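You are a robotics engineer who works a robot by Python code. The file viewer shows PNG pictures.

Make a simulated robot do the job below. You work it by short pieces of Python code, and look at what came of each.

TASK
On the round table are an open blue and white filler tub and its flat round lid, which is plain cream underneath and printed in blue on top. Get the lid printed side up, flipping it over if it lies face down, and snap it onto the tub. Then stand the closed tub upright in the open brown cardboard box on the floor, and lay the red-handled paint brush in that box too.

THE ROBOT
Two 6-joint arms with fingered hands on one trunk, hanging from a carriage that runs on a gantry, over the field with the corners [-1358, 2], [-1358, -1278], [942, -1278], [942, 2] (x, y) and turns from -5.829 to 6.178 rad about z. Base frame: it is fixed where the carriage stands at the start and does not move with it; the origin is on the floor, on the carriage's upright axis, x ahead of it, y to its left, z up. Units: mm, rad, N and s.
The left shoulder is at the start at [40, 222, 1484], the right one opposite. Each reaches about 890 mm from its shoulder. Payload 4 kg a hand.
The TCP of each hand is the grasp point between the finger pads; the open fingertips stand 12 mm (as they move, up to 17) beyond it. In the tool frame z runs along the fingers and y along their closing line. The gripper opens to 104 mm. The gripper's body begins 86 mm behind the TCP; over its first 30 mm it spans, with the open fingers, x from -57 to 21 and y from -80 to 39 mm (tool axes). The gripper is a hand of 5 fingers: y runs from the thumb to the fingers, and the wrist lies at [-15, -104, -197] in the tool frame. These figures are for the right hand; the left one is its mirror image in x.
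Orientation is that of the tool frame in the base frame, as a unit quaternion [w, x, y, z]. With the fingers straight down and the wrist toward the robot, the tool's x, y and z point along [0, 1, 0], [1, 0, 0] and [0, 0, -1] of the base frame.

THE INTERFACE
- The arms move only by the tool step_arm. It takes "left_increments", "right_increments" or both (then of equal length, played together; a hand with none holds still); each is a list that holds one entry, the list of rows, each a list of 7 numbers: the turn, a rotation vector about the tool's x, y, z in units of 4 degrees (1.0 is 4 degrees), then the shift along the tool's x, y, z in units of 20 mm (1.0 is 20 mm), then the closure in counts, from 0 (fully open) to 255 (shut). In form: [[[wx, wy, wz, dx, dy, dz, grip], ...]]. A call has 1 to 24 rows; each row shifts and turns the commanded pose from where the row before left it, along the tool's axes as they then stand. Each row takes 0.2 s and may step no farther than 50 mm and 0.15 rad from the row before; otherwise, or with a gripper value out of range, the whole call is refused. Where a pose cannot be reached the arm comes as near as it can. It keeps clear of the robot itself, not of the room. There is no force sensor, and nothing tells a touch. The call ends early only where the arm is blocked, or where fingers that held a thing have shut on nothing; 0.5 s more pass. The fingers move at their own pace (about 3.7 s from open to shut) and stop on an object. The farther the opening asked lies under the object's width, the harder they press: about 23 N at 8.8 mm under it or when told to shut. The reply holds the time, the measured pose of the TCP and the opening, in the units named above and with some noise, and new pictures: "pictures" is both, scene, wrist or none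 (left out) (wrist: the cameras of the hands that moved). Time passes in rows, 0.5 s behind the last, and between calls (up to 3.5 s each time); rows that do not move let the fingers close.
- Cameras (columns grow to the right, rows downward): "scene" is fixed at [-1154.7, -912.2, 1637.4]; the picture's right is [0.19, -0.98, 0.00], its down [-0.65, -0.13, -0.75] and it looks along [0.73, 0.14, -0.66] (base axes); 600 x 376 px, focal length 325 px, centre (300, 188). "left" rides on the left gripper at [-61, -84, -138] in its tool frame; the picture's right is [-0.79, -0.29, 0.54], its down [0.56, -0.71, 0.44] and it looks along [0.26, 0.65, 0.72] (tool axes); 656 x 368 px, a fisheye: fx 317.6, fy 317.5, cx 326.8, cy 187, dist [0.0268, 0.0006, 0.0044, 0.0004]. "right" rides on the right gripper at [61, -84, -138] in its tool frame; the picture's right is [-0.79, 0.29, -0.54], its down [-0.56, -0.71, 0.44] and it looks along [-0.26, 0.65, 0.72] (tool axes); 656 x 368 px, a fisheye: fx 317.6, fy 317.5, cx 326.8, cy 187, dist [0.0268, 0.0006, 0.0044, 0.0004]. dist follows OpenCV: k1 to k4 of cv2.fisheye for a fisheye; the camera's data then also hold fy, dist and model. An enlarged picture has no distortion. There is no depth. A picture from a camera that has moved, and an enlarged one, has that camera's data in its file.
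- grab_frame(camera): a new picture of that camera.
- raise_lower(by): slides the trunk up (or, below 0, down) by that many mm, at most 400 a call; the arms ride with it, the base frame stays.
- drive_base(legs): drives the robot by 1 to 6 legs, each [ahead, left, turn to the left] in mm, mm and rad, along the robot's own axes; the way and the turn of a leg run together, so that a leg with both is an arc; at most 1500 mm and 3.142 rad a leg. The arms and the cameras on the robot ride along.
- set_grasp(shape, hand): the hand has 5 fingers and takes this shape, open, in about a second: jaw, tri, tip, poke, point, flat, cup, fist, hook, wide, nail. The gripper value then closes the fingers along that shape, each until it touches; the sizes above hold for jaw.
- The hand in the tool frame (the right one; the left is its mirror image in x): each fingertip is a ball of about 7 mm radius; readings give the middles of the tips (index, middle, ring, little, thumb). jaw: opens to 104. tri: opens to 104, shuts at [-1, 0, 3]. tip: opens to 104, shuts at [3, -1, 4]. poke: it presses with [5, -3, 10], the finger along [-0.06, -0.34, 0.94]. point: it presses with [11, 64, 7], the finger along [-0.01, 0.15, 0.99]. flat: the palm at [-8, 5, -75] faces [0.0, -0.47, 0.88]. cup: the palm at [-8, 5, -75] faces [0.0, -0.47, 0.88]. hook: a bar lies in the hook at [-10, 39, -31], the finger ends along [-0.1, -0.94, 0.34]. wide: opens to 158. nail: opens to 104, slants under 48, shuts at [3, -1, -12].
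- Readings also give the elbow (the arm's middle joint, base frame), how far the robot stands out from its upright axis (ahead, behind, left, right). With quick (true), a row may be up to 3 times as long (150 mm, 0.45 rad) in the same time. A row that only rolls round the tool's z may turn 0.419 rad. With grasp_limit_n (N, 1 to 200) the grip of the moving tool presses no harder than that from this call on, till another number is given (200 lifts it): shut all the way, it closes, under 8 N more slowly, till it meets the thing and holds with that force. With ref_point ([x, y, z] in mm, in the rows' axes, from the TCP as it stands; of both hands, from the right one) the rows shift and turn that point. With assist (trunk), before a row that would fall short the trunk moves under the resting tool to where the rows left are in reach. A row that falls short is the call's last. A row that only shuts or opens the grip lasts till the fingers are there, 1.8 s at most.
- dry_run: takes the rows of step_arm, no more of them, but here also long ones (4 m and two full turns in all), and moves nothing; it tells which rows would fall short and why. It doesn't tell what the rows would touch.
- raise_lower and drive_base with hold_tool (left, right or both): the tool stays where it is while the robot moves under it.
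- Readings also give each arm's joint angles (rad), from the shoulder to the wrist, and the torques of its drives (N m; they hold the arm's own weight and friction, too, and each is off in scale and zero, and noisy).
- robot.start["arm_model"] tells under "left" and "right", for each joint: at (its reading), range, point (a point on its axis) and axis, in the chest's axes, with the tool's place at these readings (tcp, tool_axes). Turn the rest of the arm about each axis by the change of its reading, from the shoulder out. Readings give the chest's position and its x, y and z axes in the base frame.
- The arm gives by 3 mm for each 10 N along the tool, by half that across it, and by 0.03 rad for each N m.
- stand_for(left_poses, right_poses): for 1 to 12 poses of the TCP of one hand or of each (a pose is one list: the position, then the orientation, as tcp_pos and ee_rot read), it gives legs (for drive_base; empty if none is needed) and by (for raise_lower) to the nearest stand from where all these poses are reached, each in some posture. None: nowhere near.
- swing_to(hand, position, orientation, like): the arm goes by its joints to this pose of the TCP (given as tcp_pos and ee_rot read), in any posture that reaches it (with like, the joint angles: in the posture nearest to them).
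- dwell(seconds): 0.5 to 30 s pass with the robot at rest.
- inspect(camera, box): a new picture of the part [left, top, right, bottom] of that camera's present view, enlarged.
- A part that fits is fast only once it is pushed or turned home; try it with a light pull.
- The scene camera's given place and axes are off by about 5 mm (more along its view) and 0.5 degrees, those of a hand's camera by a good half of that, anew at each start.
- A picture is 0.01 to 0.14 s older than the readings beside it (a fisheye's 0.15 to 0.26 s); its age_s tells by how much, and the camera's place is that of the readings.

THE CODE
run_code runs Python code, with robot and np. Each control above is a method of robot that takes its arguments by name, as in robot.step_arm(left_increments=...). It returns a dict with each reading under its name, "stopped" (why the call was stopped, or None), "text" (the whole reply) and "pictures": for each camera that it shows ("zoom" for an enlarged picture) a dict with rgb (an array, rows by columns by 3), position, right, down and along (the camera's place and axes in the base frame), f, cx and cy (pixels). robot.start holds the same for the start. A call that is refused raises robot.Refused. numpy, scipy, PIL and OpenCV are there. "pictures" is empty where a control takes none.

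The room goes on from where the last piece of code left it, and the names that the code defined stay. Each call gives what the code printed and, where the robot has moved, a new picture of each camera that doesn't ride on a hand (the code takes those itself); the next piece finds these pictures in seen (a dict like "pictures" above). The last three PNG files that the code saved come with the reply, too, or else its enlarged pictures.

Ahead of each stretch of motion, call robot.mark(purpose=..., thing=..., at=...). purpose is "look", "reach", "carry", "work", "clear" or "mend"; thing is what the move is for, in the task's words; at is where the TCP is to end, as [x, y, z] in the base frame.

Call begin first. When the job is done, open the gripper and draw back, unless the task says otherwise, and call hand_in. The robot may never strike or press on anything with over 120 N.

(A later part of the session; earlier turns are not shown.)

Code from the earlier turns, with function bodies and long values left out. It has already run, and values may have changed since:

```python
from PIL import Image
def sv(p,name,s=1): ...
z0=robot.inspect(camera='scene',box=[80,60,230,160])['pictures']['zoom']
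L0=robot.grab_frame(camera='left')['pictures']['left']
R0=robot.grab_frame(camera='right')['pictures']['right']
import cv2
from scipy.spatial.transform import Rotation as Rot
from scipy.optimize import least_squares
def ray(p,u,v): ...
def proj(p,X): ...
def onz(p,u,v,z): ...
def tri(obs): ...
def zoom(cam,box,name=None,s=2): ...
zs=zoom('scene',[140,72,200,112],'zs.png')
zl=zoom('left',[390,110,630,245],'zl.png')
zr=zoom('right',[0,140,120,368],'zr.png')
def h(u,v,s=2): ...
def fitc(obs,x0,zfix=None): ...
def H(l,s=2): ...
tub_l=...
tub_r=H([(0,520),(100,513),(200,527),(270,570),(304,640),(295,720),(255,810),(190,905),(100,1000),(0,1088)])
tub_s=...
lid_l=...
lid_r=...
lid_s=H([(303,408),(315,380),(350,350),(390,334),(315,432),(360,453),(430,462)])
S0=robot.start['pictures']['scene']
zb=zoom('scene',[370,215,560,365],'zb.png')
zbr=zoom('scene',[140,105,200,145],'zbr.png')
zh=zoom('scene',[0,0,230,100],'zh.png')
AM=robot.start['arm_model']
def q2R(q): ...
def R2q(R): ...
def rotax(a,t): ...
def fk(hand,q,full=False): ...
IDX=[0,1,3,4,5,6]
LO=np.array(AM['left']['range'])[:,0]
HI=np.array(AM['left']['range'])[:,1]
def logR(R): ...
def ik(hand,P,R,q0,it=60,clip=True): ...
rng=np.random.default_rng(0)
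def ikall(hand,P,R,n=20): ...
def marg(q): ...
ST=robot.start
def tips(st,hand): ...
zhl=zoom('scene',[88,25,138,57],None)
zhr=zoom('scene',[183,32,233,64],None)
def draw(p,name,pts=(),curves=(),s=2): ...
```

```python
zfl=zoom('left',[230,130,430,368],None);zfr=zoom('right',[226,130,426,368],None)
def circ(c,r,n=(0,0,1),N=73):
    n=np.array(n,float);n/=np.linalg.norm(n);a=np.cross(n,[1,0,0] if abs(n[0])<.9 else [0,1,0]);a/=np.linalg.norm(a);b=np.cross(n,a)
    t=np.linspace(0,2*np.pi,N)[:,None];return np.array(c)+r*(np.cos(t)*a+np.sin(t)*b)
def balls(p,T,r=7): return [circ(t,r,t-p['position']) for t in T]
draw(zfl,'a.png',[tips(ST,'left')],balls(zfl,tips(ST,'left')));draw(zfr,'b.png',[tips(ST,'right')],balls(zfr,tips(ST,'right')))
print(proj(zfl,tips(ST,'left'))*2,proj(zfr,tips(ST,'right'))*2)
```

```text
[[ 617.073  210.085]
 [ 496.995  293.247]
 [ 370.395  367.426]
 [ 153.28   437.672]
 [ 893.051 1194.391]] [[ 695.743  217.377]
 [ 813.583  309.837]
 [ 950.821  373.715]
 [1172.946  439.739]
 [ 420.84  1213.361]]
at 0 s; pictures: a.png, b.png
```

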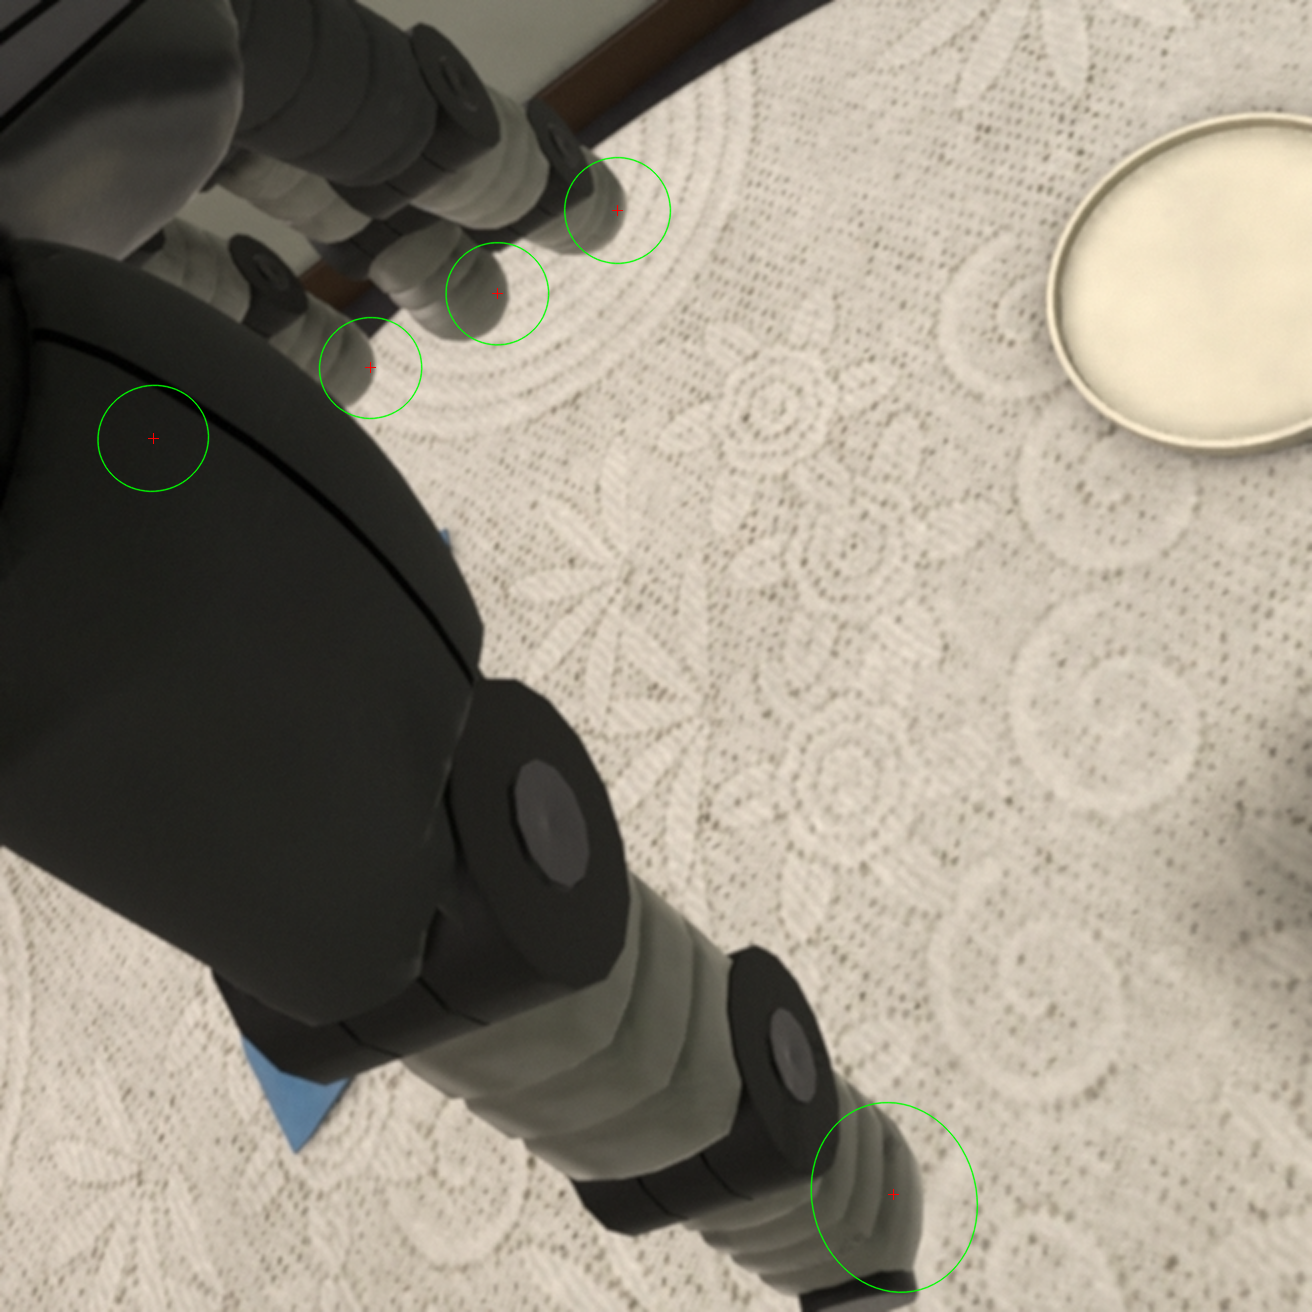

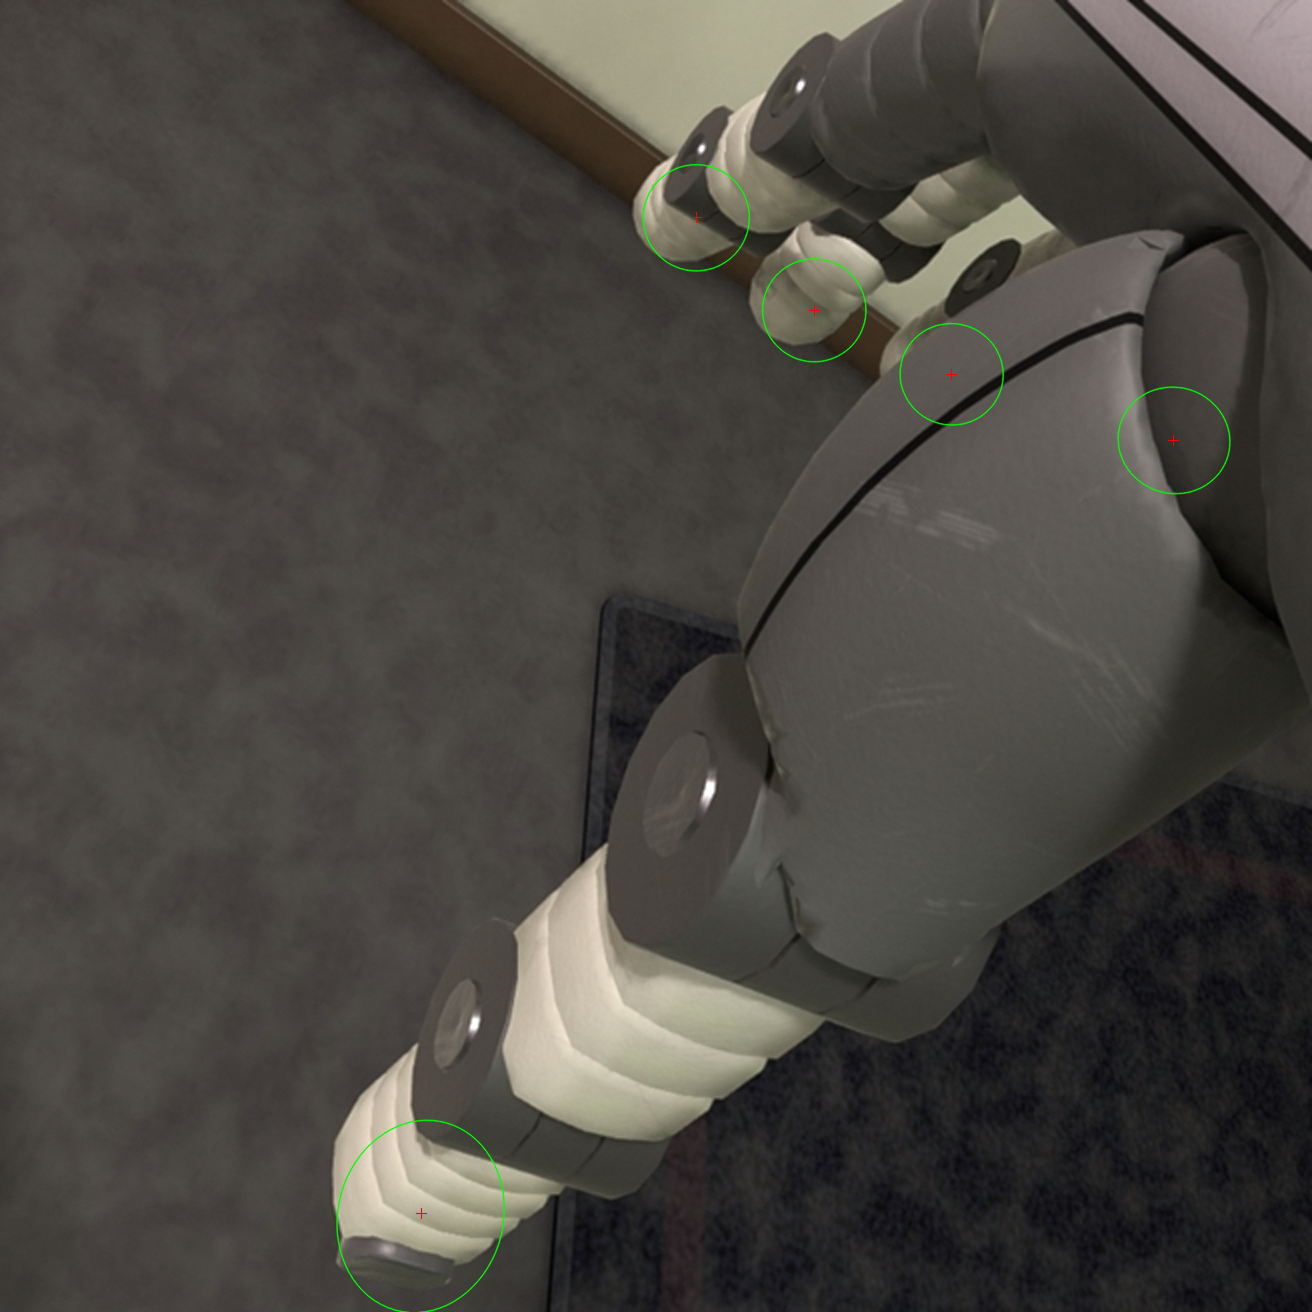

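```python
CAL={c:np.zeros(6) for c in ('scene','left','right')}
def tag(c,*ps):
    for p in ps:p['cam']=c
tag('scene',S0,z0,zs,zb,zbr,zh,zhl,zhr);tag('left',L0,zl,zfl);tag('right',R0,zr,zfr)
def cor(p,cal=None,extra=None):
    c=(CAL if cal is None else cal)[p['cam']]
    if extra is not None:c=c+extra
    B=np.c_[p['right'],p['down'],p['along']]
    B2=B@cv2.Rodrigues(np.array(c[3:]))[0]
    q=dict(p);q['position']=np.array(p['position'])+B@c[:3];q['right'],q['down'],q['along']=B2.T
    return q
def zoom(cam,box,name=None,s=2):
    z=robot.inspect(camera=cam,box=[int(b) for b in box])['pictures']['zoom'];z['cam']=cam
    if name: sv(z,name,s)
    return z
def grab(cam,name=None,s=2):
    z=robot.grab_frame(camera=cam)['pictures'][cam];z['cam']=cam
    if name: sv(z,name,s)
    return z
def ortho(p,z,x0=0,x1=800,y0=-100,y1=650,res=1.):
    xs=np.arange(x1,x0,-res);ys=np.arange(y1,y0,-res)
    Y,X=np.meshgrid(ys,xs);P=np.c_[X.ravel(),Y.ravel(),np.full(X.size,z)]
    uv=proj(p,P);front=((P-p['position'])@p['along'])>1
    uv[~front]=-100
    mu=uv[:,0].reshape(X.shape).astype('float32')-.5;mv=uv[:,1].reshape(X.shape).astype('float32')-.5
    im=cv2.remap(p['rgb'].astype('uint8'),mu,mv,cv2.INTER_LINEAR)
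    ok=(mu>1)&(mv>1)&(mu<p['rgb'].shape[1]-2)&(mv<p['rgb'].shape[0]-2)
    return im,ok,X,Y
def bp(im,s1=1.2,s2=6):
    g=np.log(im.astype('float32').mean(2)+10);return cv2.GaussianBlur(g,(0,0),s1)-cv2.GaussianBlur(g,(0,0),s2)
def match(pa,pb,z,w=24,sr=16,step=30,th=.55,s1=1.5,excl=()):
    a,b=cor(pa),cor(pb)
    A,oa,X,Y=ortho(a,z);B,ob,_,_=ortho(b,z);A=bp(A,s1);B=bp(B,s1);out=[]
    for i in range(w+sr,A.shape[0]-w-sr,step):
        for j in range(w+sr,A.shape[1]-w-sr,step):
            if not(oa[i-w:i+w+1,j-w:j+w+1].all() and ob[i-w-sr:i+w+sr+1,j-w-sr:j+w+sr+1].all()):continue
            if np.hypot(X[i,j]-TC[0],Y[i,j]-TC[1])>TC[2]-w*1.6: continue
            if any(np.hypot(X[i,j]-e[0],Y[i,j]-e[1])<e[2]+w for e in excl):continue
            T=A[i-w:i+w+1,j-w:j+w+1]
            if np.abs(T).max()>.2 or np.abs(B[i-w:i+w+1,j-w:j+w+1]).max()>.2:continue
            c=cv2.matchTemplate(B[i-w-sr:i+w+sr+1,j-w-sr:j+w+sr+1],T,cv2.TM_CCOEFF_NORMED)
            _,m,_,(u,v)=cv2.minMaxLoc(c)
            if m<th or u in(0,2*sr) or v in(0,2*sr):continue
            du=.5*(c[v,u-1]-c[v,u+1])/(c[v,u-1]-2*m+c[v,u+1]);dv=.5*(c[v-1,u]-c[v+1,u])/(c[v-1,u]-2*m+c[v+1,u])
            Pa=np.array([X[i,j],Y[i,j],z]);Pb=Pa-np.array([v+dv-sr,u+du-sr,0])
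            out.append((pa,proj(a,Pa)[0],pb,proj(b,Pb)[0],m,Pa,Pb-Pa))
    return out
TIPOBS=[]
for p,hand,l in ((zfl,'left',[(577,205),(459,291),(326,361),None,(840,1200)]),(zfr,'right',[(684,211),(800,296),(931,363),None,(412,1185)]),
  (zhl,'left',[(858,494),(780,493),(688,470),(556,387),(488,664)]),(zhr,'right',[(587,476),(669,484),(745,474),(820,412),(434,637)])):
    for T,uv in zip(tips(ST,hand),l):
        if uv: TIPOBS.append((p,h(*uv),T))
CAL['scene'][3:]=[0.0075,0.001,0]
print(proj(cor(zhl),tips(ST,'left'))*2)
e=np.array([onz(cor(zh),*h(u,v),745) for u,v in [(260,475),(450,425),(700,397),(900,416),(1030,468),(1088,525),(1070,620),(980,705)]])
TC=least_squares(lambda x:np.hypot(e[:,0]-x[0],e[:,1]-x[1])-x[2],[200,500,600]).x;print(TC)
Image.fromarray(np.hstack([ortho(cor(p),745)[0] for p in (zl,zr)])).save('a.png')
Image.fromarray(np.hstack([ortho(cor(p),745)[0] for p in (zs,z0)])).save('b.png')
```

```text
[[874.734 508.159]
 [796.359 504.037]
 [709.18  484.623]
 [572.529 402.416]
 [510.685 675.224]]
[228.174 482.288 578.618]
at 0 s; pictures: a.png, b.png
```

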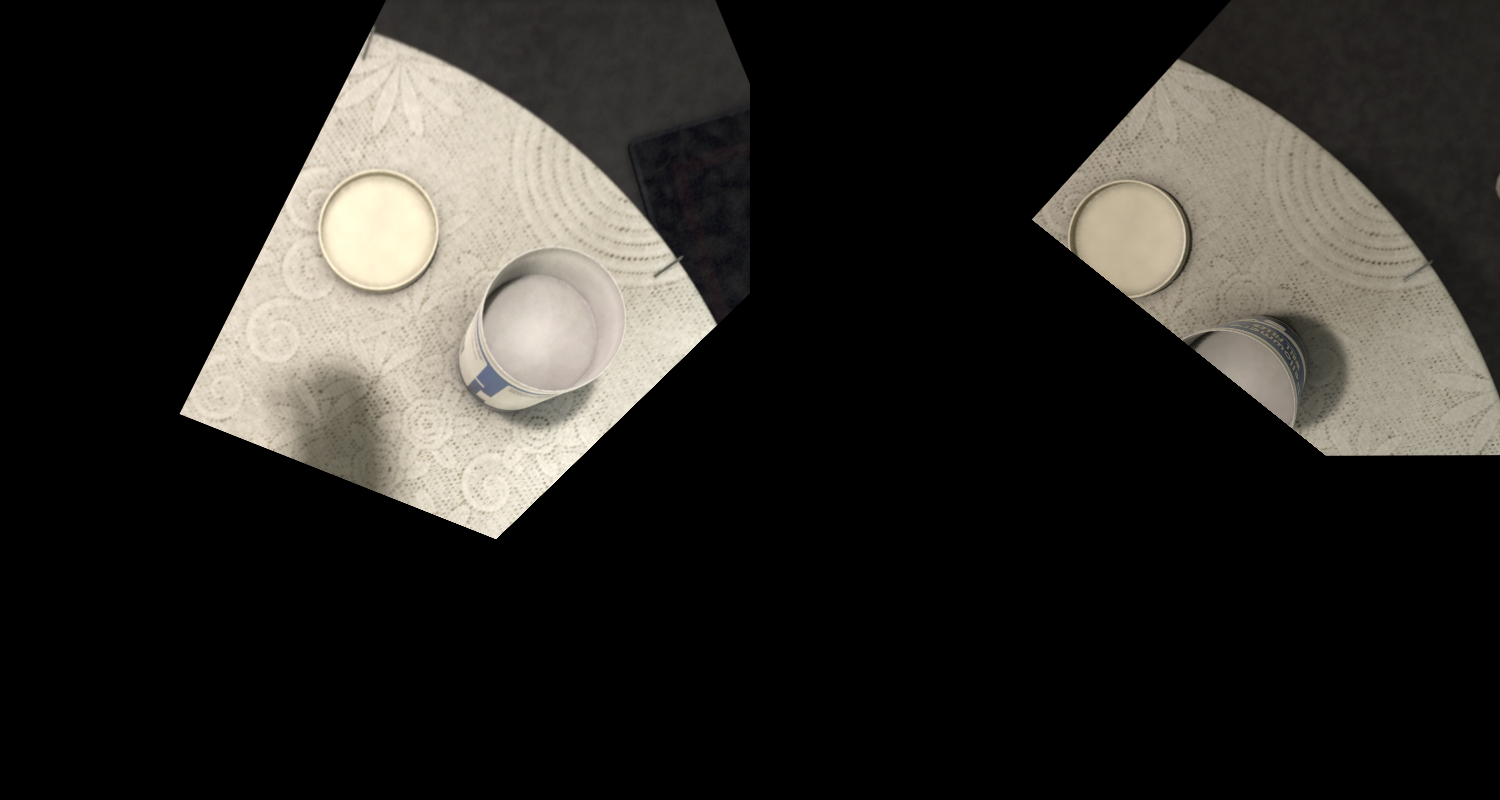

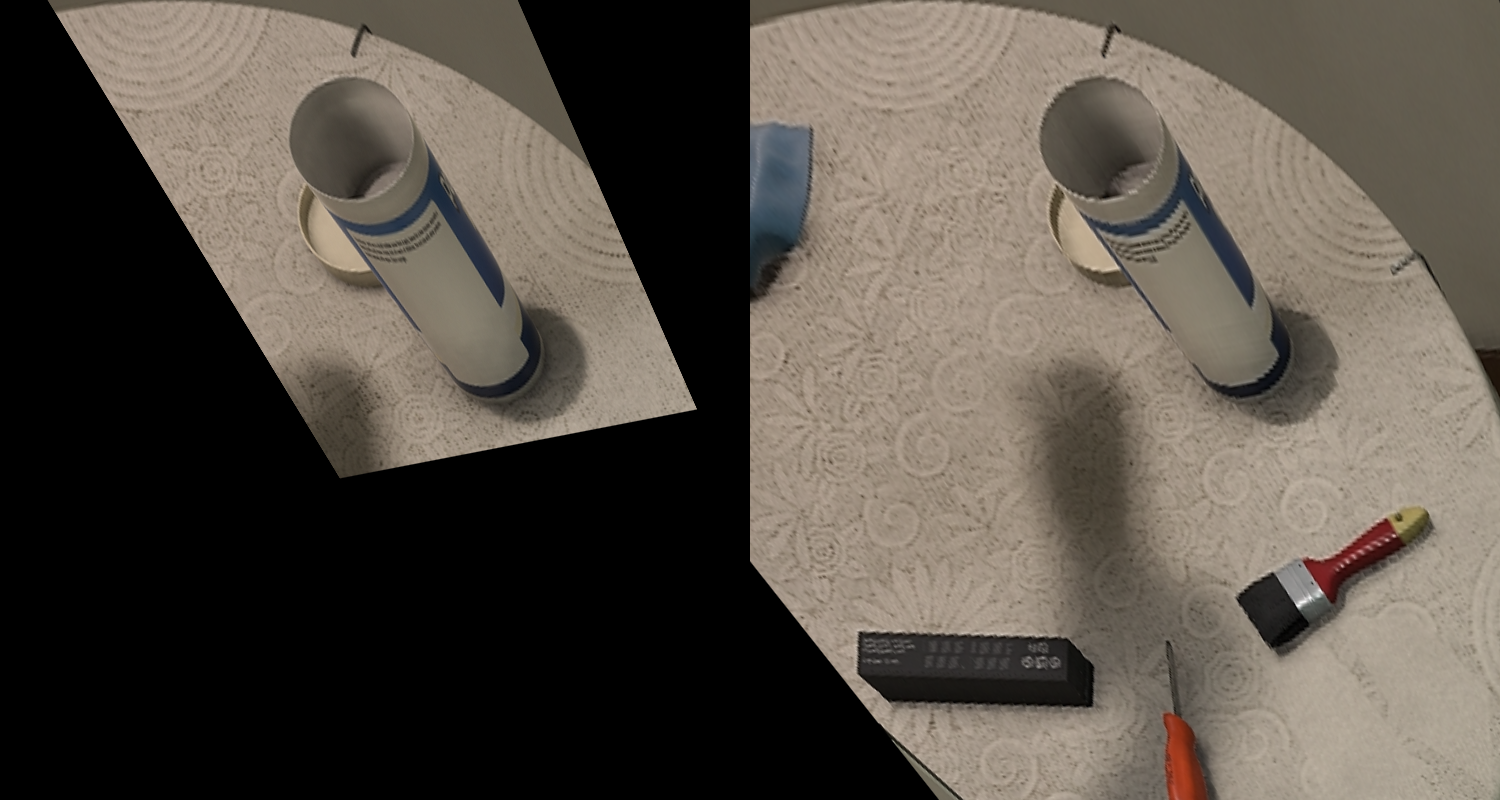

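```python
SZ=[zs,zbr,zoom('scene',[95,75,155,113]),zoom('scene',[160,82,220,120]),zoom('scene',[105,97,165,135])]
LZ=[zl,zfl,zoom('left',[420,220,600,368]),zoom('left',[340,90,520,230])]
RZ=[zr,zoom('right',[0,0,170,200]),zoom('right',[40,180,220,368])]
for p in LZ+[L0]:p['view']='L0'
for p in RZ+[R0,zfr]:p['view']='R0'
ZT=745.
def domatch(As,Bs,**k):
    M=[]
    for a in As:
        for b in Bs: M+=match(a,b,ZT,**k)
    return M
def bundle(M,verbose=True):
    global ZT
    cams=['scene','left','right']
    views=sorted({p.get('view') for m in M for p in (m[0],m[2]) if p.get('view')})
    pics={id(p):p for m in M for p in (m[0],m[2])}
    groups={}
    for m in M: groups.setdefault((id(m[0]),id(m[2])),[]).append(m)
    def loc(p,uvs):
        B=np.c_[p['right'],p['down'],p['along']];return np.array([np.linalg.solve(B,ray(p,*uv)[1]) for uv in uvs])
    G=[(a,b,loc(pics[a],[m[1] for m in g]),loc(pics[b],[m[3] for m in g])) for (a,b),g in groups.items()]
    def un(x): return {c:x[6*i:6*i+6]*[1,1,1,.001,.001,.001] for i,c in enumerate(cams)},x[18],{v:x[19+6*i:25+6*i]*[1,1,1,.001,.001,.001] for i,v in enumerate(views)}
    def hit(p,l,z):
        d=l@np.array([p['right'],p['down'],p['along']]);return (p['position']+d*((z-p['position'][2])/d[:,2])[:,None])[:,:2]
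    def res(x,parts=False):
        cal,z,ve=un(x);C={k:cor(p,cal,ve.get(p.get('view'))) for k,p in pics.items()}
        r1=np.concatenate([(hit(C[a],la,z)-hit(C[b],lb,z)).ravel() for a,b,la,lb in G])/1.0
        r2=[]
        for p,uv,T in TIPOBS:
            q=cor(p,cal);dist=(T-q['position'])@q['along']
            r2+=list((proj(q,T)[0]-uv)*dist/q['f']/(1.2 if p['cam']=='scene' else .8))
        r3=np.r_[x[:6]/[4,4,8,7,7,7],x[6:12]/[2.5,2.5,4,4,4,4],x[12:18]/[2.5,2.5,4,4,4,4],x[19:]/np.tile([.6,.6,.6,1.5,1.5,1.5],len(views))]
        return (r1,np.array(r2),r3) if parts else np.r_[r1,r2,r3]
    x0=np.r_[np.concatenate([CAL[c]*[1,1,1,1e3,1e3,1e3] for c in cams]),ZT,np.zeros(6*len(views))]
    s=least_squares(res,x0,loss='soft_l1',f_scale=1.5)
    cal,z,ve=un(s.x);CAL.update(cal);ZT=z;VE.update(ve)
    r1,r2,r3=res(s.x,True);sd=np.sqrt(np.diag(np.linalg.inv(s.jac.T@s.jac)))
    if verbose:
        print('n',len(M),'rms',r1.std(),np.median(np.abs(r1)),'tips',r2.std(),'ZT',z,sd[18])
        print(s.x[:18].reshape(3,6));print(sd[:18].reshape(3,6));print(views,s.x[19:].reshape(-1,6))
VE={}
M=domatch(LZ,RZ)+domatch(LZ+RZ,SZ,s1=2)
bundle(M)
M0=domatch(LZ,RZ,sr=5)+domatch(LZ+RZ,SZ,s1=2,sr=5)
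bundle(M0)
def C(p): return cor(p,None,VE.get(p.get('view')))
print('tub',*fitc([(C(zl),tub_l),(C(zr),tub_r),(C(zs),tub_s)],[450,100,850,55]))
print('lid',*fitc([(C(zl),lid_l),(C(zr),lid_r),(C(zs),lid_s)],[600,200,760,55]))
```

```text
n 297 rms 0.18584906199971724 0.0867343960873086 tips 0.6567545205540826 ZT 749.000516109481 0.7146457629768475
[[ 1.362 -3.2   -0.406  5.556  2.44  -0.895]
 [ 4.825  0.341  0.85  -0.999  1.539  1.319]
 [ 2.05   1.513 -3.548  2.729 -3.009  4.093]]
[[2.978 1.663 2.445 0.491 1.184 0.986]
 [0.558 0.584 0.891 1.985 1.944 1.822]
 [0.692 0.607 1.031 2.396 2.891 2.054]]
['L0', 'R0'] [[-0.101  0.133 -0.241 -0.24  -0.232  0.2  ]
 [-0.37  -0.189 -0.169  0.834 -1.168  0.371]]
n 371 rms 0.30608279798265303 0.07966646990658433 tips 0.7065390857762236 ZT 749.0149495947503 0.721310625593726
[[ 1.769 -3.28  -0.19   5.445  2.152 -0.719]
 [ 4.86   0.313  0.852 -1.121  1.368  1.354]
 [ 1.585  1.491 -4.346  3.155 -0.888  3.424]]
[[2.985 1.613 2.435 0.456 1.175 0.987]
 [0.549 0.569 0.888 1.937 1.891 1.79 ]
 [0.625 0.592 1.012 2.239 2.497 1.882]]
['L0', 'R0'] [[-0.097  0.121 -0.24  -0.245 -0.253  0.202]
 [-0.468 -0.253 -0.293  1.004 -0.852  0.339]]
tub [433.879 142.82  855.796  54.328] [-0.1 -0.4 -0.4 -0.8  0.2 -0.1 -0.1 -0.4 -0.1  0.5  0.5  0.5  0.3  0.4  0.4 -0.2  0.6  0.6  0.4 -0.2 -0.   0.1  0.4  0.8  0.2 -0.5 -0.1  0.2 -0.5 -0.6 -0.4
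  0.3  0.1  0.9 -0.7 -0.9 -0.9 -0.2]
lid [558.592 268.96  757.87   58.154] [ 0.   0.2 -0.4 -0.3 -1.  -0.5 -0.   1.1  0.9  0.7  0.5  0.3 -1.9 -1.1  0.4  0.8 -0.1  0.1  0.7  0.3 -0.1  0.  -0.1 -0.3 -0.2 -0.2  1.3  0.1 -0.3 -0.7 -0.2]
at 0 s; pictures: 019_zoom.png, 020_zoom.png, 021_zoom.png
```

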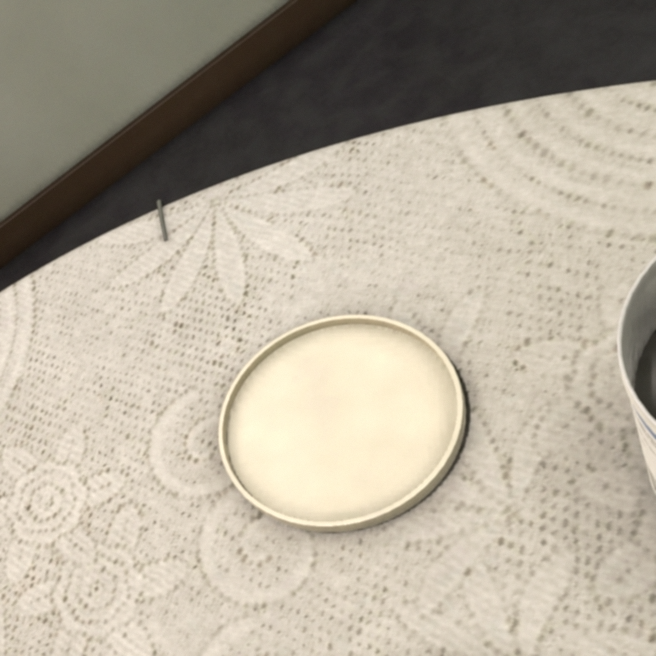

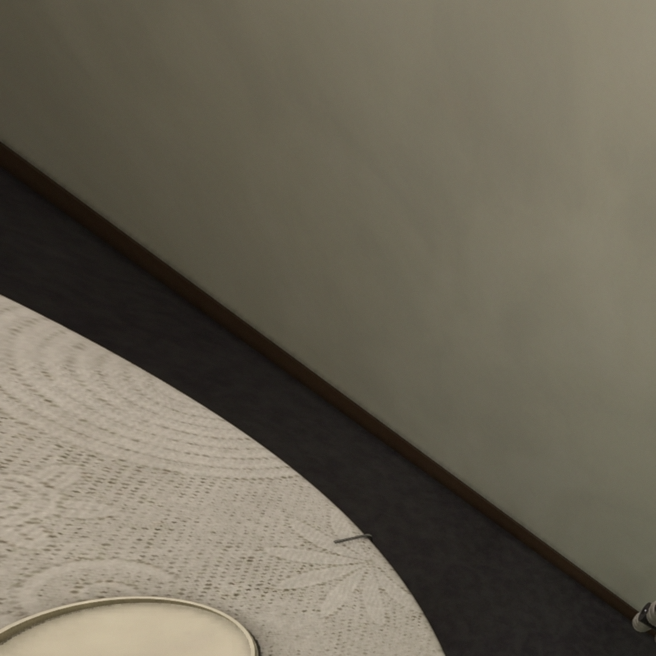

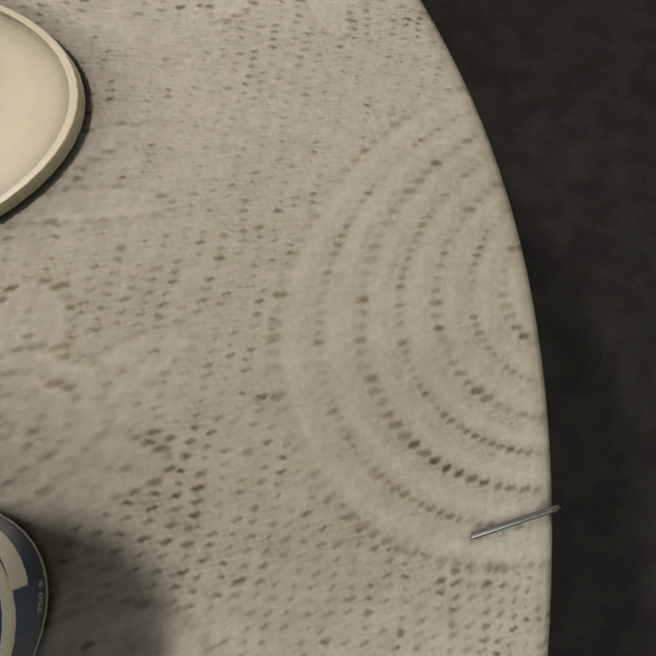

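```python
TUB=np.array([433.9,142.8,855.8]);LID=np.array([558.6,269.0,758.])
c=C(zbr)
for n,uv,z in [('bristle far',(234,373),757),('bristle near',(248,472),757),('ferr far a',(401,345),763),('ferr far b',(510,329),763),('ferr near top a',(415,410),763),('ferr near top b',(525,398),763),('ferr near bot a',(424,449),750),('ferr near bot b',(533,430),750),('neck',(610,362),756),('red/yellow',(860,315),756),('end',(993,293),756),('hole',(891,291),761)]:
    print(n,onz(c,*h(*uv),z))
c=C(zb)
for n,uv,z in [('bot L',(256,371),0),('bot near',(565,693),0),('in far',(494,222),4),('in right',(788,470),4)]:
    print(n,onz(c,*h(*uv),z))
def above(p,uv,xy):
    o,d=ray(p,*uv);t=(np.array(xy)-o[:2])@d[:2]/(d[:2]@d[:2]);return o+t*d
print(above(c,h(528,150),onz(c,*h(494,222),4)[:2]),above(c,h(608,632),onz(c,*h(565,693),0)[:2]))
hb=above(c,h(528,150),onz(c,*h(494,222),4)[:2])[2]
for uv in [(528,150),(858,418),(608,632),(290,282)]: print('top',onz(c,*h(*uv),hb))
zlap=zoom('scene',[0,80,150,200],'a.png')
c=C(zh)
for uv in [(665,110),(360,93),(785,57)]: print('trunk',[above(c,h(*uv),xy) for xy in [(-100,-100),(-100,100),(100,-100)]])
```

```text
bristle far [184.953 145.751 757.   ]
bristle near [137.081 114.017 757.   ]
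ferr far a [198.914 100.599 763.   ]
ferr far b [212.96   74.919 763.   ]
ferr near top a [167.132  78.878 763.   ]
ferr near top b [178.899  52.178 763.   ]
ferr near bot a [167.845  80.524 750.   ]
ferr near bot b [183.041  55.761 750.   ]
neck [212.305  46.047 756.   ]
red/yellow [250.242 -11.334 756.   ]
end [269.181 -43.154 756.   ]
hole [256.629 -18.998 761.   ]
bot L [  -61.839 -1263.329     0.   ]
bot near [ -362.687 -1546.215     0.   ]
in far [  199.038 -1554.204     4.   ]
in right [  -78.294 -1818.936     4.   ]
[  199.375 -1553.493   141.446] [ -361.122 -1544.25    129.341]
top [  199.375 -1553.493   141.446]
top [  -95.417 -1827.45    141.446]
top [ -367.462 -1539.197   141.446]
top [  -38.572 -1272.647   141.446]
trunk [array([ -87.084, -117.279, 1339.781]), array([   8.825,  -45.59 , 1312.754]), array([  41.226,  -21.37 , 1303.623])]
trunk [array([-197.04 ,    1.33 , 1370.247]), array([ -97.134,   97.007, 1342.039]), array([ -92.717,  101.237, 1340.792])]
trunk [array([ -44.048, -185.132, 1364.165]), array([  47.747, -124.802, 1341.321]), array([  95.621,  -93.337, 1329.407])]
at 0 s; pictures: a.png
```

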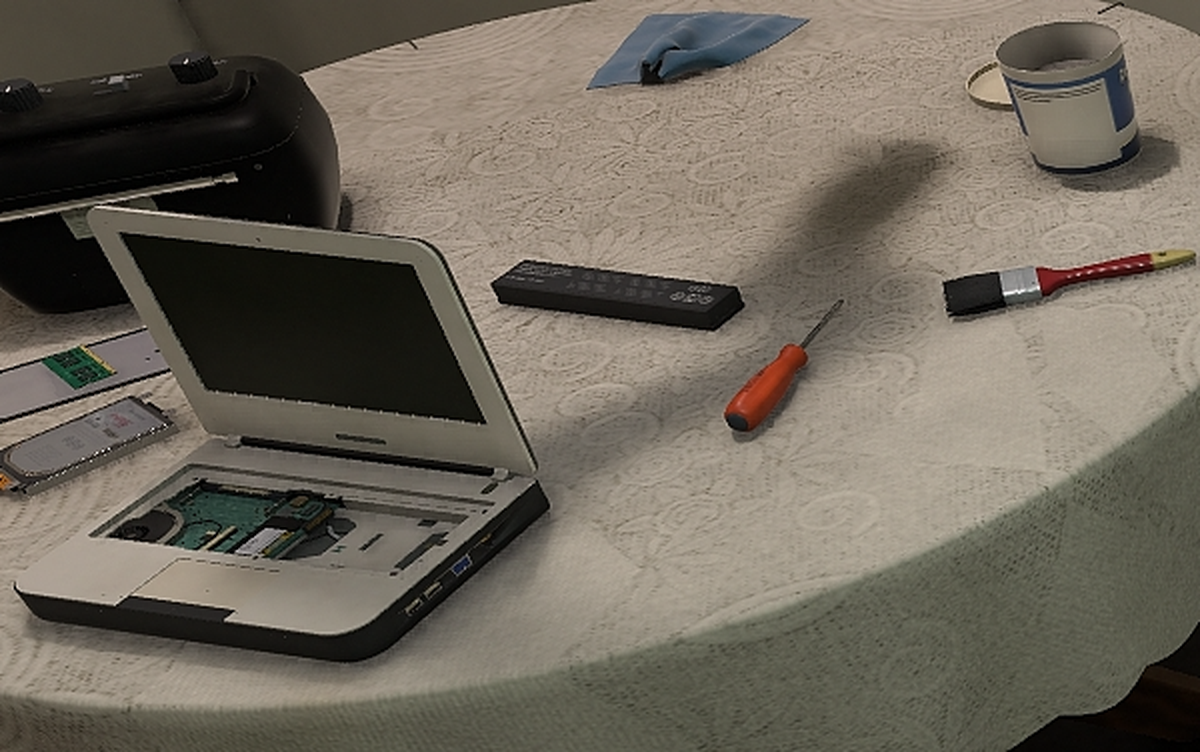

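```python
c=C(zlap)
a=onz(c,*h(535,475),772);b=onz(c,*h(210,432),772);print(a,b,above(c,h(430,240),a[:2]),above(c,h(92,208),b[:2]))
def Rz(t): return rotax([0,0,1],t)
def Rdown(deg):
    f=np.radians(deg);return np.array([[-np.sin(f),np.cos(f),0],[np.cos(f),np.sin(f),0],[0,0,-1]]).T
def tochest(stand,P,R):
    Rc=Rz(stand[3]);return Rc.T@(np.array(P,float)-np.array(stand[:3])),Rc.T@R
import time
t=time.time()
for stand in ([0,0,1330,0],[0,0,1330,.35]):
  print('STAND',stand)
  for hand in ('left','right'):
    for n,P,ys in (('lid',[559,269,756],(-60,-30,0,30,60,90)),('tub',[434,143,853],(-60,-30,0,30,60,90)),('brush',[205,58,756],(32,-148))):
      for y in ys:
        s=ikall(hand,*tochest(stand,P,Rdown(y)),n=8)
        if s: print(hand,n,y,*[np.round(q[IDX],2) for q in s])
print(time.time()-t)
```

```text
[-146.706  273.882  772.   ] [-144.119  549.014  772.   ] [-138.934  267.212  959.894] [-133.128  541.314  952.298]
STAND [0, 0, 1330, 0]
left lid -60 [ 0.52  0.31  0.62 -2.15  1.11  1.52]
left lid -30 [ 0.3   0.11  1.25  0.49 -1.02 -0.67] [ 0.32  0.3   0.97 -2.31  0.87  2.18]
left lid 0 [ 0.23 -0.    1.28 -0.   -0.87  0.  ]
left lid 30 [ 0.25 -0.1   1.16 -0.53 -0.89  0.75]
left lid 60 [ 0.37 -0.16  0.94 -0.81 -1.11  1.38]
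left lid 90 [ 0.54 -0.02  0.93  2.48  1.5  -1.5 ] [ 0.58 -0.17  0.59 -0.81 -1.35  1.93]
left tub -60 [ 0.06  0.21  1.68 -2.38  1.39  2.11] [ 0.05 -0.13  1.91  0.42 -1.62 -0.97]
left tub -30 [-0.06  0.16  1.87 -2.68  1.23  2.65] [-0.06 -0.3   1.98  0.06 -1.37 -0.62]
left tub 30 [-0.14 -0.26  2.05  2.62  1.29 -2.75]
STAND [0, 0, 1330, 0.35]
left lid -30 [ 0.7  -0.04  0.39 -2.47  0.76  1.86]
left lid 0 [ 0.51 -0.3   0.81 -0.14 -0.71 -0.21]
left lid 30 [ 0.51 -0.36  0.65 -0.8  -0.67  0.77]
left lid 60 [ 0.73 -0.38  0.18 -1.15 -0.87  1.67]
4.722588539123535
at 0 s; pictures: none, as the robot has not moved
```

```python
def Rho(hand,al,n):
    # n: direction of the left tool z (lid's printed side), chest axes
    n=np.array(n,float);n/=np.linalg.norm(n)
    f=np.array([1.,0,0]);f-=n*(f@n);f/=np.linalg.norm(f);u=np.cross(n,f)
    a=np.radians(al);y=f*np.cos(a)+u*np.sin(a);z=n if hand=='left' else -n
    return np.c_[np.cross(y,z),y,z]
for P in ([450,0,-330],[540,0,-330],[540,0,-400],[620,0,-300]):
    print(P)
    for al in (-110,-90,-70,-45,-20,0,20,45,70):
        s=ikall('left',np.array(P,float),Rho('left',al,[0,-1,0]),n=10)
        print(al,*[np.round(q[IDX],2) for q in s])
```

```text
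[450, 0, -330]
-110 [ 0.32  0.02  1.48 -2.12  1.91 -1.1 ]
-90 [ 0.22  0.03  1.63 -2.17  1.73 -1.35] [ 0.19 -0.24  1.96  0.77 -1.98  1.99]
-70 [ 0.11  0.04  1.73 -2.18  1.52 -1.63] [ 0.09 -0.28  2.04  0.67 -1.79  1.65]
-45 [-0.03 -0.29  2.09  0.71 -1.5   1.23] [-0.01  0.02  1.76 -2.1   1.22 -2.07]
-20 [-0.09 -0.03  1.68 -1.86  0.98 -2.69] [-0.12 -0.23  2.06  0.93 -1.2   0.77]
0 [-0.13 -0.15  1.99  1.24 -1.01  0.33]
20 [-0.06 -0.12  1.42 -1.3   1.02  2.47] [-0.1  -0.06  1.85  1.63 -0.95 -0.21]
45 [ 0.01  0.01  1.61  2.05 -1.11 -0.85] [ 0.04 -0.13  1.21 -1.09  1.26  1.93]
70 [ 0.19 -0.12  0.97 -1.02  1.55  1.49] [ 0.16  0.02  1.35  2.22 -1.4  -1.33]
[540, 0, -330]
-110 [ 0.58  0.02  1.06 -2.16  1.83 -1.23] [ 0.55 -0.13  1.44  0.95 -1.99  2.24]
-90 [ 0.47  0.03  1.26 -2.19  1.67 -1.45]
-70 [ 0.36  0.03  1.39 -2.18  1.47 -1.71]
-45 [ 0.22 -0.2   1.79  0.76 -1.4   1.26] [ 0.24  0.02  1.45 -2.09  1.19 -2.13]
-20 [ 0.17 -0.02  1.39 -1.84  0.96 -2.73] [ 0.14 -0.17  1.78  0.96 -1.12  0.79]
0 [ 0.13 -0.11  1.7   1.27 -0.96  0.32] [ 0.16 -0.07  1.27 -1.53  0.91  2.97]
20 [ 0.21 -0.1   1.11 -1.25  1.01  2.41] [ 0.17 -0.04  1.55  1.68 -0.94 -0.25]
45 [ 0.3   0.01  1.24  2.08 -1.15 -0.93] [ 0.34 -0.11  0.83 -1.03  1.28  1.84]
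70 [ 0.58 -0.1   0.37 -0.98  1.66  1.3 ] [ 0.51  0.02  0.83  2.23 -1.51 -1.47]
[540, 0, -400]
-110 [ 0.58  0.02  0.85 -2.19  1.7  -1.41]
-90 [ 0.44  0.02  1.07 -2.2   1.55 -1.62] [ 0.42 -0.15  1.42  0.8  -1.71  1.8 ]
-70 [ 0.33  0.02  1.2  -2.16  1.35 -1.89]
-45 [ 0.22  0.    1.24 -2.01  1.08 -2.36] [ 0.2  -0.16  1.61  0.84 -1.25  1.11]
-20 [ 0.14 -0.12  1.57  1.11 -1.01  0.59]
0 [ 0.16 -0.07  1.45  1.47 -0.92  0.05]
20 [ 0.23 -0.01  1.23  1.88 -1.   -0.55] [ 0.28 -0.1   0.78 -1.11  1.1   2.14]
45 [ 0.55 -0.1   0.22 -0.94  1.5   1.5 ]
70
[620, 0, -300]
-110 [ 0.92  0.02  0.55 -2.19  1.73 -1.38] [ 0.87 -0.11  0.97  0.94 -1.88  2.12]
-90 [ 0.72 -0.13  1.24  0.84 -1.77  1.91] [ 0.75  0.02  0.87 -2.2   1.61 -1.54]
-70 [ 0.62  0.02  1.06 -2.18  1.44 -1.77] [ 0.59 -0.15  1.41  0.78 -1.6   1.65]
-45 [ 0.47 -0.16  1.52  0.8  -1.35  1.28] [ 0.49  0.01  1.17 -2.08  1.18 -2.16]
-20 [ 0.39 -0.14  1.54  0.98 -1.09  0.82] [ 0.42 -0.02  1.13 -1.83  0.96 -2.74]
0 [ 0.41 -0.06  1.02 -1.51  0.9   2.96] [ 0.37 -0.09  1.46  1.28 -0.94  0.33]
20 [ 0.47 -0.09  0.83 -1.21  1.    2.38] [ 0.42 -0.03  1.29  1.69 -0.93 -0.26]
45 [ 0.6   0.01  0.87  2.11 -1.19 -1.  ] [ 0.67 -0.1   0.39 -0.97  1.33  1.74]
70
at 0 s; pictures: none, as the robot has not moved
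```

```python
from scipy.spatial.transform import Slerp
from scipy.interpolate import PchipInterpolator
CMD={};GRIP={'left':0,'right':0}
def pose(hand,st=None):
    st=st or ST;return np.array(st[hand+'_tcp_pos'],float),q2R(st[hand+'_ee_rot'])
def sync(*hands):
    for hd in hands or ('left','right'):CMD[hd]=pose(hd)
sync()
def rows_from(P0,R0,poses,grips):
    rows=[]
    for (P,R),g in zip(poses,grips):
        w=Rot.from_matrix(R0.T@R).as_rotvec()/np.radians(4);d=R0.T@(P-P0)/20
        rows.append([float(v) for v in (*w,*d,g)]);P0,R0=P,R
    return rows
def ease(n):
    t=np.arange(1,n+1)/n;return .35*t+.65*(3*t**2-2*t**3)
def path(start,wps,v=35.,w=.12,n=None):
    W=[start]+[(np.array(P,float),R) for P,R in wps]
    seg=[max(np.linalg.norm(b[0]-a[0])/v,np.linalg.norm(logR(a[1].T@b[1]))/w,1e-3) for a,b in zip(W,W[1:])]
    s=np.r_[0,np.cumsum(seg)];n=n or max(1,int(np.ceil(s[-1]*1.2)))
    t=np.minimum(ease(n)*s[-1],s[-1])
    Ps=PchipInterpolator(s,np.array([x[0] for x in W]))(t);Rs=Slerp(s,Rot.from_matrix([x[1] for x in W]))(t).as_matrix()
    return list(zip(Ps,Rs))
def standnow(): 
    ax=np.array(ST['chest axes']);return list(ST['chest position'])+[np.arctan2(ax[0][1],ax[0][0])]
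def check(hand,poses,q=None,stand=None,show=True):
    q=np.array(ST[hand+'_joint angles'] if q is None else q,float);stand=stand or standnow();out=[];bad=0;mx=0
    for P,R in poses:
        q2,e=ik(hand,*tochest(stand,P,R),q);bad=max(bad,e);mx=max(mx,np.abs(q2-q).max());q=q2;out.append(q)
    if show:print(hand,'rows',len(poses),'err',round(bad,4),'margin',round(min(marg(x) for x in out),2),'max dq',round(mx,2),'end',q)
    return out
def upd(r):
    global ST
    ST={**ST,**r}
    if r.get('stopped'):print('STOPPED',r['stopped'])
    return r
def rep(*hands):
    for hd in hands or ('left','right'):
        P,R=pose(hd);print(hd,P,'dP',P-CMD[hd][0],'dR',logR(CMD[hd][1].T@R),'open',ST[hd+'_opening'],'\n  tips',ST[hd+'_fingertips'],'\n  q',ST[hd+'_joint angles'],'tq',ST[hd+'_joint torques'])
def play(left=None,right=None,gl=None,gr=None,**kw):
    jobs={}
    for hd,ps,g in (('left',left,gl),('right',right,gr)):
        if ps is None: continue
        g=GRIP[hd] if g is None else g
        gs=list(g) if hasattr(g,'__len__') else [g]*len(ps)
        jobs[hd]=(ps,gs,rows_from(*CMD[hd],ps,gs))
    n=len(next(iter(jobs.values()))[0]);assert all(len(j[0])==n for j in jobs.values())
    for i in range(0,n,24):
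        r=upd(robot.step_arm(**{hd+'_increments':[j[2][i:i+24]] for hd,j in jobs.items()},**kw))
        k=min(i+24,n)-1
        for hd,j in jobs.items():CMD[hd]=j[0][k];GRIP[hd]=j[1][k]
        if r.get('stopped'):print(r['text']);break
    return r
pl=path(CMD['left'],[([LID[0],LID[1],975],Rdown(0))])
check('left',pl)
print(robot.dry_run(left_increments=[rows_from(*CMD['left'],pl,[30]*len(pl))])['text'])
st1=[0,-1.5,1333,0]
HO=np.array([530.,0,1333-330])
RHL=Rho('left',-60,[0,-1,0]);RHR=Rho('right',20,[0,-1,0])
q=ikall('left',*tochest(st1,[559,269,756],Rdown(0)))[0]
pp=path((np.array([559,269,756.]),Rdown(0)),[([559,269,800],Rdown(0)),([545,190,950],Slerp([0,1],Rot.from_matrix([Rdown(0),RHL]))(.4).as_matrix()),(HO,RHL)])
check('left',pp,q,st1)
print(ikall('right',*tochest(st1,HO+[0,-90,0],RHR)),ikall('right',*tochest(st1,HO,RHR)))
for hd in (.5,.6,.7,.8):
  for dy in (0,20,40):
    print(hd,dy,ikall('right',*tochest([0,0,1333,hd],[434,143,855],Rdown(np.degrees(hd)+dy)),n=8))
```

```text
left rows 8 err 0 margin 0.28 max dq 0.13 end [ 0.219 -0.     0.     1.507 -0.    -1.081 -0.   ]
every row is in reach
left fingertips at the last pose, as now bent (base frame): [[617.0, 259.0, 974.0], [618.0, 280.0, 973.0], [618.0, 301.0, 977.0], [614.0, 325.0, 995.0], [500.0, 270.0, 975.0]]
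left rows 20 err 0 margin 0.2 max dq 0.13 end [ 0.259 -0.204  0.     1.796  0.726 -1.58   1.508]
[array([ 0.181,  0.078,  0.   ,  1.143, -1.108,  1.078,  2.454]), array([ 0.145,  0.193,  0.   ,  1.557,  1.925, -0.945, -0.269])] [array([ 0.139, -0.049,  0.   ,  1.586,  1.666, -0.94 , -0.242]), array([ 0.177, -0.105,  0.   ,  1.148, -1.258,  1.009,  2.421])]
0.5 0 []
0.5 20 []
0.5 40 [array([ 0.018, -0.014,  0.   ,  1.774, -2.741,  1.293,  2.428])]
0.6 0 []
0.6 20 []
0.6 40 [array([-0.014, -0.288,  0.   ,  1.939,  0.147, -1.443, -0.757]), array([-0.008,  0.132,  0.   ,  1.797, -2.606,  1.276,  2.457])]
0.7 0 []
0.7 20 [array([-0.116, -0.27 ,  0.   ,  2.021,  0.005, -1.308, -0.463]), array([-0.113,  0.224,  0.   ,  1.936, -2.74 ,  1.19 ,  2.862])]
0.7 40 [array([-0.06 , -0.132,  0.   ,  2.012,  0.288, -1.458, -0.7  ])]
0.8 0 [array([-0.201, -0.262,  0.   ,  2.063, -0.185, -1.205, -0.132])]
0.8 20 [array([-0.172,  0.399,  0.   ,  1.955, -2.608,  1.121,  2.922]), array([-0.177, -0.104,  0.   ,  2.094,  0.139, -1.316, -0.393])]
0.8 40 [array([-0.127,  0.044,  0.   ,  2.077,  0.436, -1.429, -0.627]), array([-0.115,  0.439,  0.   ,  1.83 , -2.329,  1.157,  2.496])]
at 0 s; pictures: scene
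```

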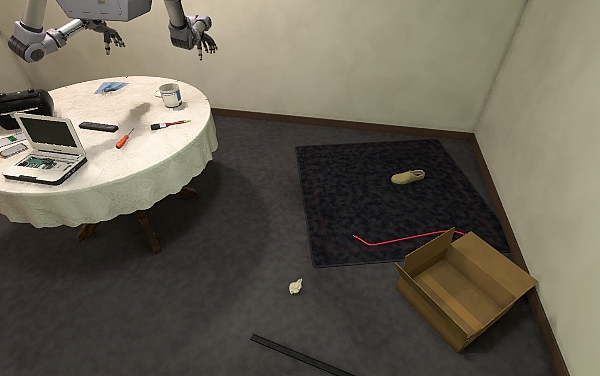

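```python
robot.mark(purpose='reach',thing='lid',at=[530,-110,1153])
r=upd(robot.swing_to(hand='right',position=[530,-110,1153],orientation=R2q(RHR),like=[.145,.22,0,1.55,1.96,-.95,-.27]));print(r['text'])
CMD['right']=(np.array([530,-110,1153.]),RHR)
robot.mark(purpose='reach',thing='lid',at=[559,269,756])
upd(robot.set_grasp(shape='wide',hand='left'));rep('left')
pl=path(CMD['left'],[([LID[0],LID[1],930],Rdown(0))]);check('left',pl)
play(left=pl,gl=30);rep()
```

```text
Traceback (most recent call last):
  File "code13", line 3, in <module>
    r=upd(robot.swing_to(hand='right',position=[530,-110,1153],orientation=R2q(RHR),like=[.145,.22,0,1.55,1.96,-.95,-.27]));print(r['text'])
          ~~~~~~~~~~~~~~^^^^^^^^^^^^^^^^^^^^^^^^^^^^^^^^^^^^^^^^^^^^^^^^^^^^^^^^^^^^^^^^^^^^^^^^^^^^^^^^^^^^^^^^^^^^^^^^^^
Refused: it found no way there; nothing moved
at 0 s; pictures: scene
```

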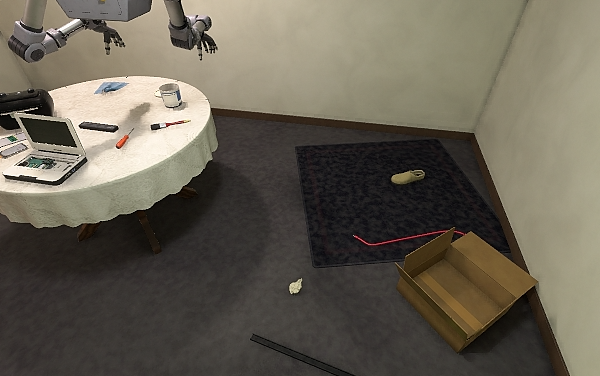

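```python
q0=np.array(ST['right_joint angles']);stn=standnow()
q0,_=ik('right',*tochest(stn,*CMD['right']),q0,clip=False)
q1,e=ik('right',*tochest(stn,[530,-110,1153],RHR),[.145,.22,0,1.55,1.96,-.95,-.27]);print(q0,q1,e)
def toworld(stand,P,R):
    Rc=Rz(stand[3]);return Rc@P+np.array(stand[:3]),Rc@R
pr=[toworld(stn,*fk('right',q0+(q1-q0)*t)) for t in ease(24)]
prev=CMD['right']
for P,R in pr:
    print(P,R[:,2],R[:,1],round(np.linalg.norm(P-prev[0])),round(np.linalg.norm(logR(prev[1].T@R)),3));prev=(P,R)
print(robot.dry_run(right_increments=[rows_from(*CMD['right'],pr,[0]*24)])['text'])
```

```text
[ 0.481 -0.258  0.     1.11   2.829  0.965 -3.003] [ 0.15   0.245  0.     1.536  1.987 -0.954 -0.287] 0.0
[632.054 -25.132 982.019] [ 0.036  0.009 -0.999] [ 0.998 -0.042  0.036] 10 0.057
[641.513 -34.782 984.295] [ 0.089  0.023 -0.996] [ 0.992 -0.095  0.086] 14 0.076
[652.632 -46.474 988.088] [ 0.155  0.04  -0.987] [ 0.977 -0.156  0.147] 17 0.091
[664.77  -59.725 993.858] [ 0.234  0.058 -0.97 ] [ 0.951 -0.222  0.216] 19 0.104
[ 677.201  -73.931 1001.987] [ 0.324  0.079 -0.943] [ 0.913 -0.288  0.29 ] 21 0.115
[ 689.13   -88.378 1012.71 ] [ 0.421  0.103 -0.901] [ 0.863 -0.35   0.363] 22 0.122
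[ 699.734 -102.272 1026.037] [ 0.519  0.132 -0.844] [ 0.805 -0.406  0.432] 22 0.127
[ 708.216 -114.809 1041.713] [ 0.614  0.168 -0.772] [ 0.743 -0.455  0.492] 22 0.13
[ 713.866 -125.259 1059.199] [ 0.697  0.213 -0.684] [ 0.681 -0.494  0.54 ] 21 0.132
[ 716.125 -133.066 1077.714] [ 0.764  0.27  -0.587] [ 0.627 -0.524  0.576] 20 0.132
[ 714.641 -137.926 1096.311] [ 0.808  0.338 -0.483] [ 0.587 -0.545  0.599] 19 0.132
[ 709.298 -139.84  1113.993] [ 0.825  0.417 -0.381] [ 0.563 -0.557  0.611] 19 0.131
[ 700.231 -139.105 1129.845] [ 0.815  0.504 -0.285] [ 0.559 -0.557  0.614] 18 0.13
[ 687.81  -136.268 1143.146] [ 0.779  0.594 -0.202] [ 0.574 -0.545  0.611] 18 0.129
[ 672.598 -132.031 1153.456] [ 0.718  0.683 -0.133] [ 0.606 -0.52   0.603] 19 0.127
[ 655.297 -127.134 1160.641] [ 0.639  0.765 -0.081] [ 0.65  -0.481  0.589] 19 0.125
[ 636.689 -122.252 1164.856] [ 0.548  0.836 -0.045] [ 0.701 -0.429  0.571] 20 0.123
[ 617.575 -117.914 1166.482] [ 0.449  0.893 -0.021] [ 0.753 -0.366  0.546] 20 0.119
[ 598.722 -114.455 1166.05 ] [ 0.351  0.936 -0.008] [ 0.803 -0.297  0.516] 19 0.114
[ 580.834 -112.011 1164.159] [ 0.257  0.966 -0.002] [ 0.847 -0.225  0.482] 18 0.106
[ 564.527 -110.545 1161.404] [0.173 0.985 0.001] [ 0.883 -0.155  0.444] 17 0.096
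[ 550.332 -109.89  1158.329] [0.101 0.995 0.001] [ 0.909 -0.092  0.406] 15 0.084
[ 538.695 -109.799 1155.401] [0.043 0.999 0.001] [ 0.928 -0.04   0.371] 12 0.07
[ 530. -110. 1153.] [-0.  1.  0.] [0.94  0.    0.342] 9 0.052
every row is in reach
right fingertips at the last pose, as now bent (base frame): [[581.0, -107.0, 1183.0], [589.0, -106.0, 1164.0], [596.0, -110.0, 1144.0], [601.0, -128.0, 1120.0], [475.0, -108.0, 1133.0]]
at 0 s; pictures: scene
```

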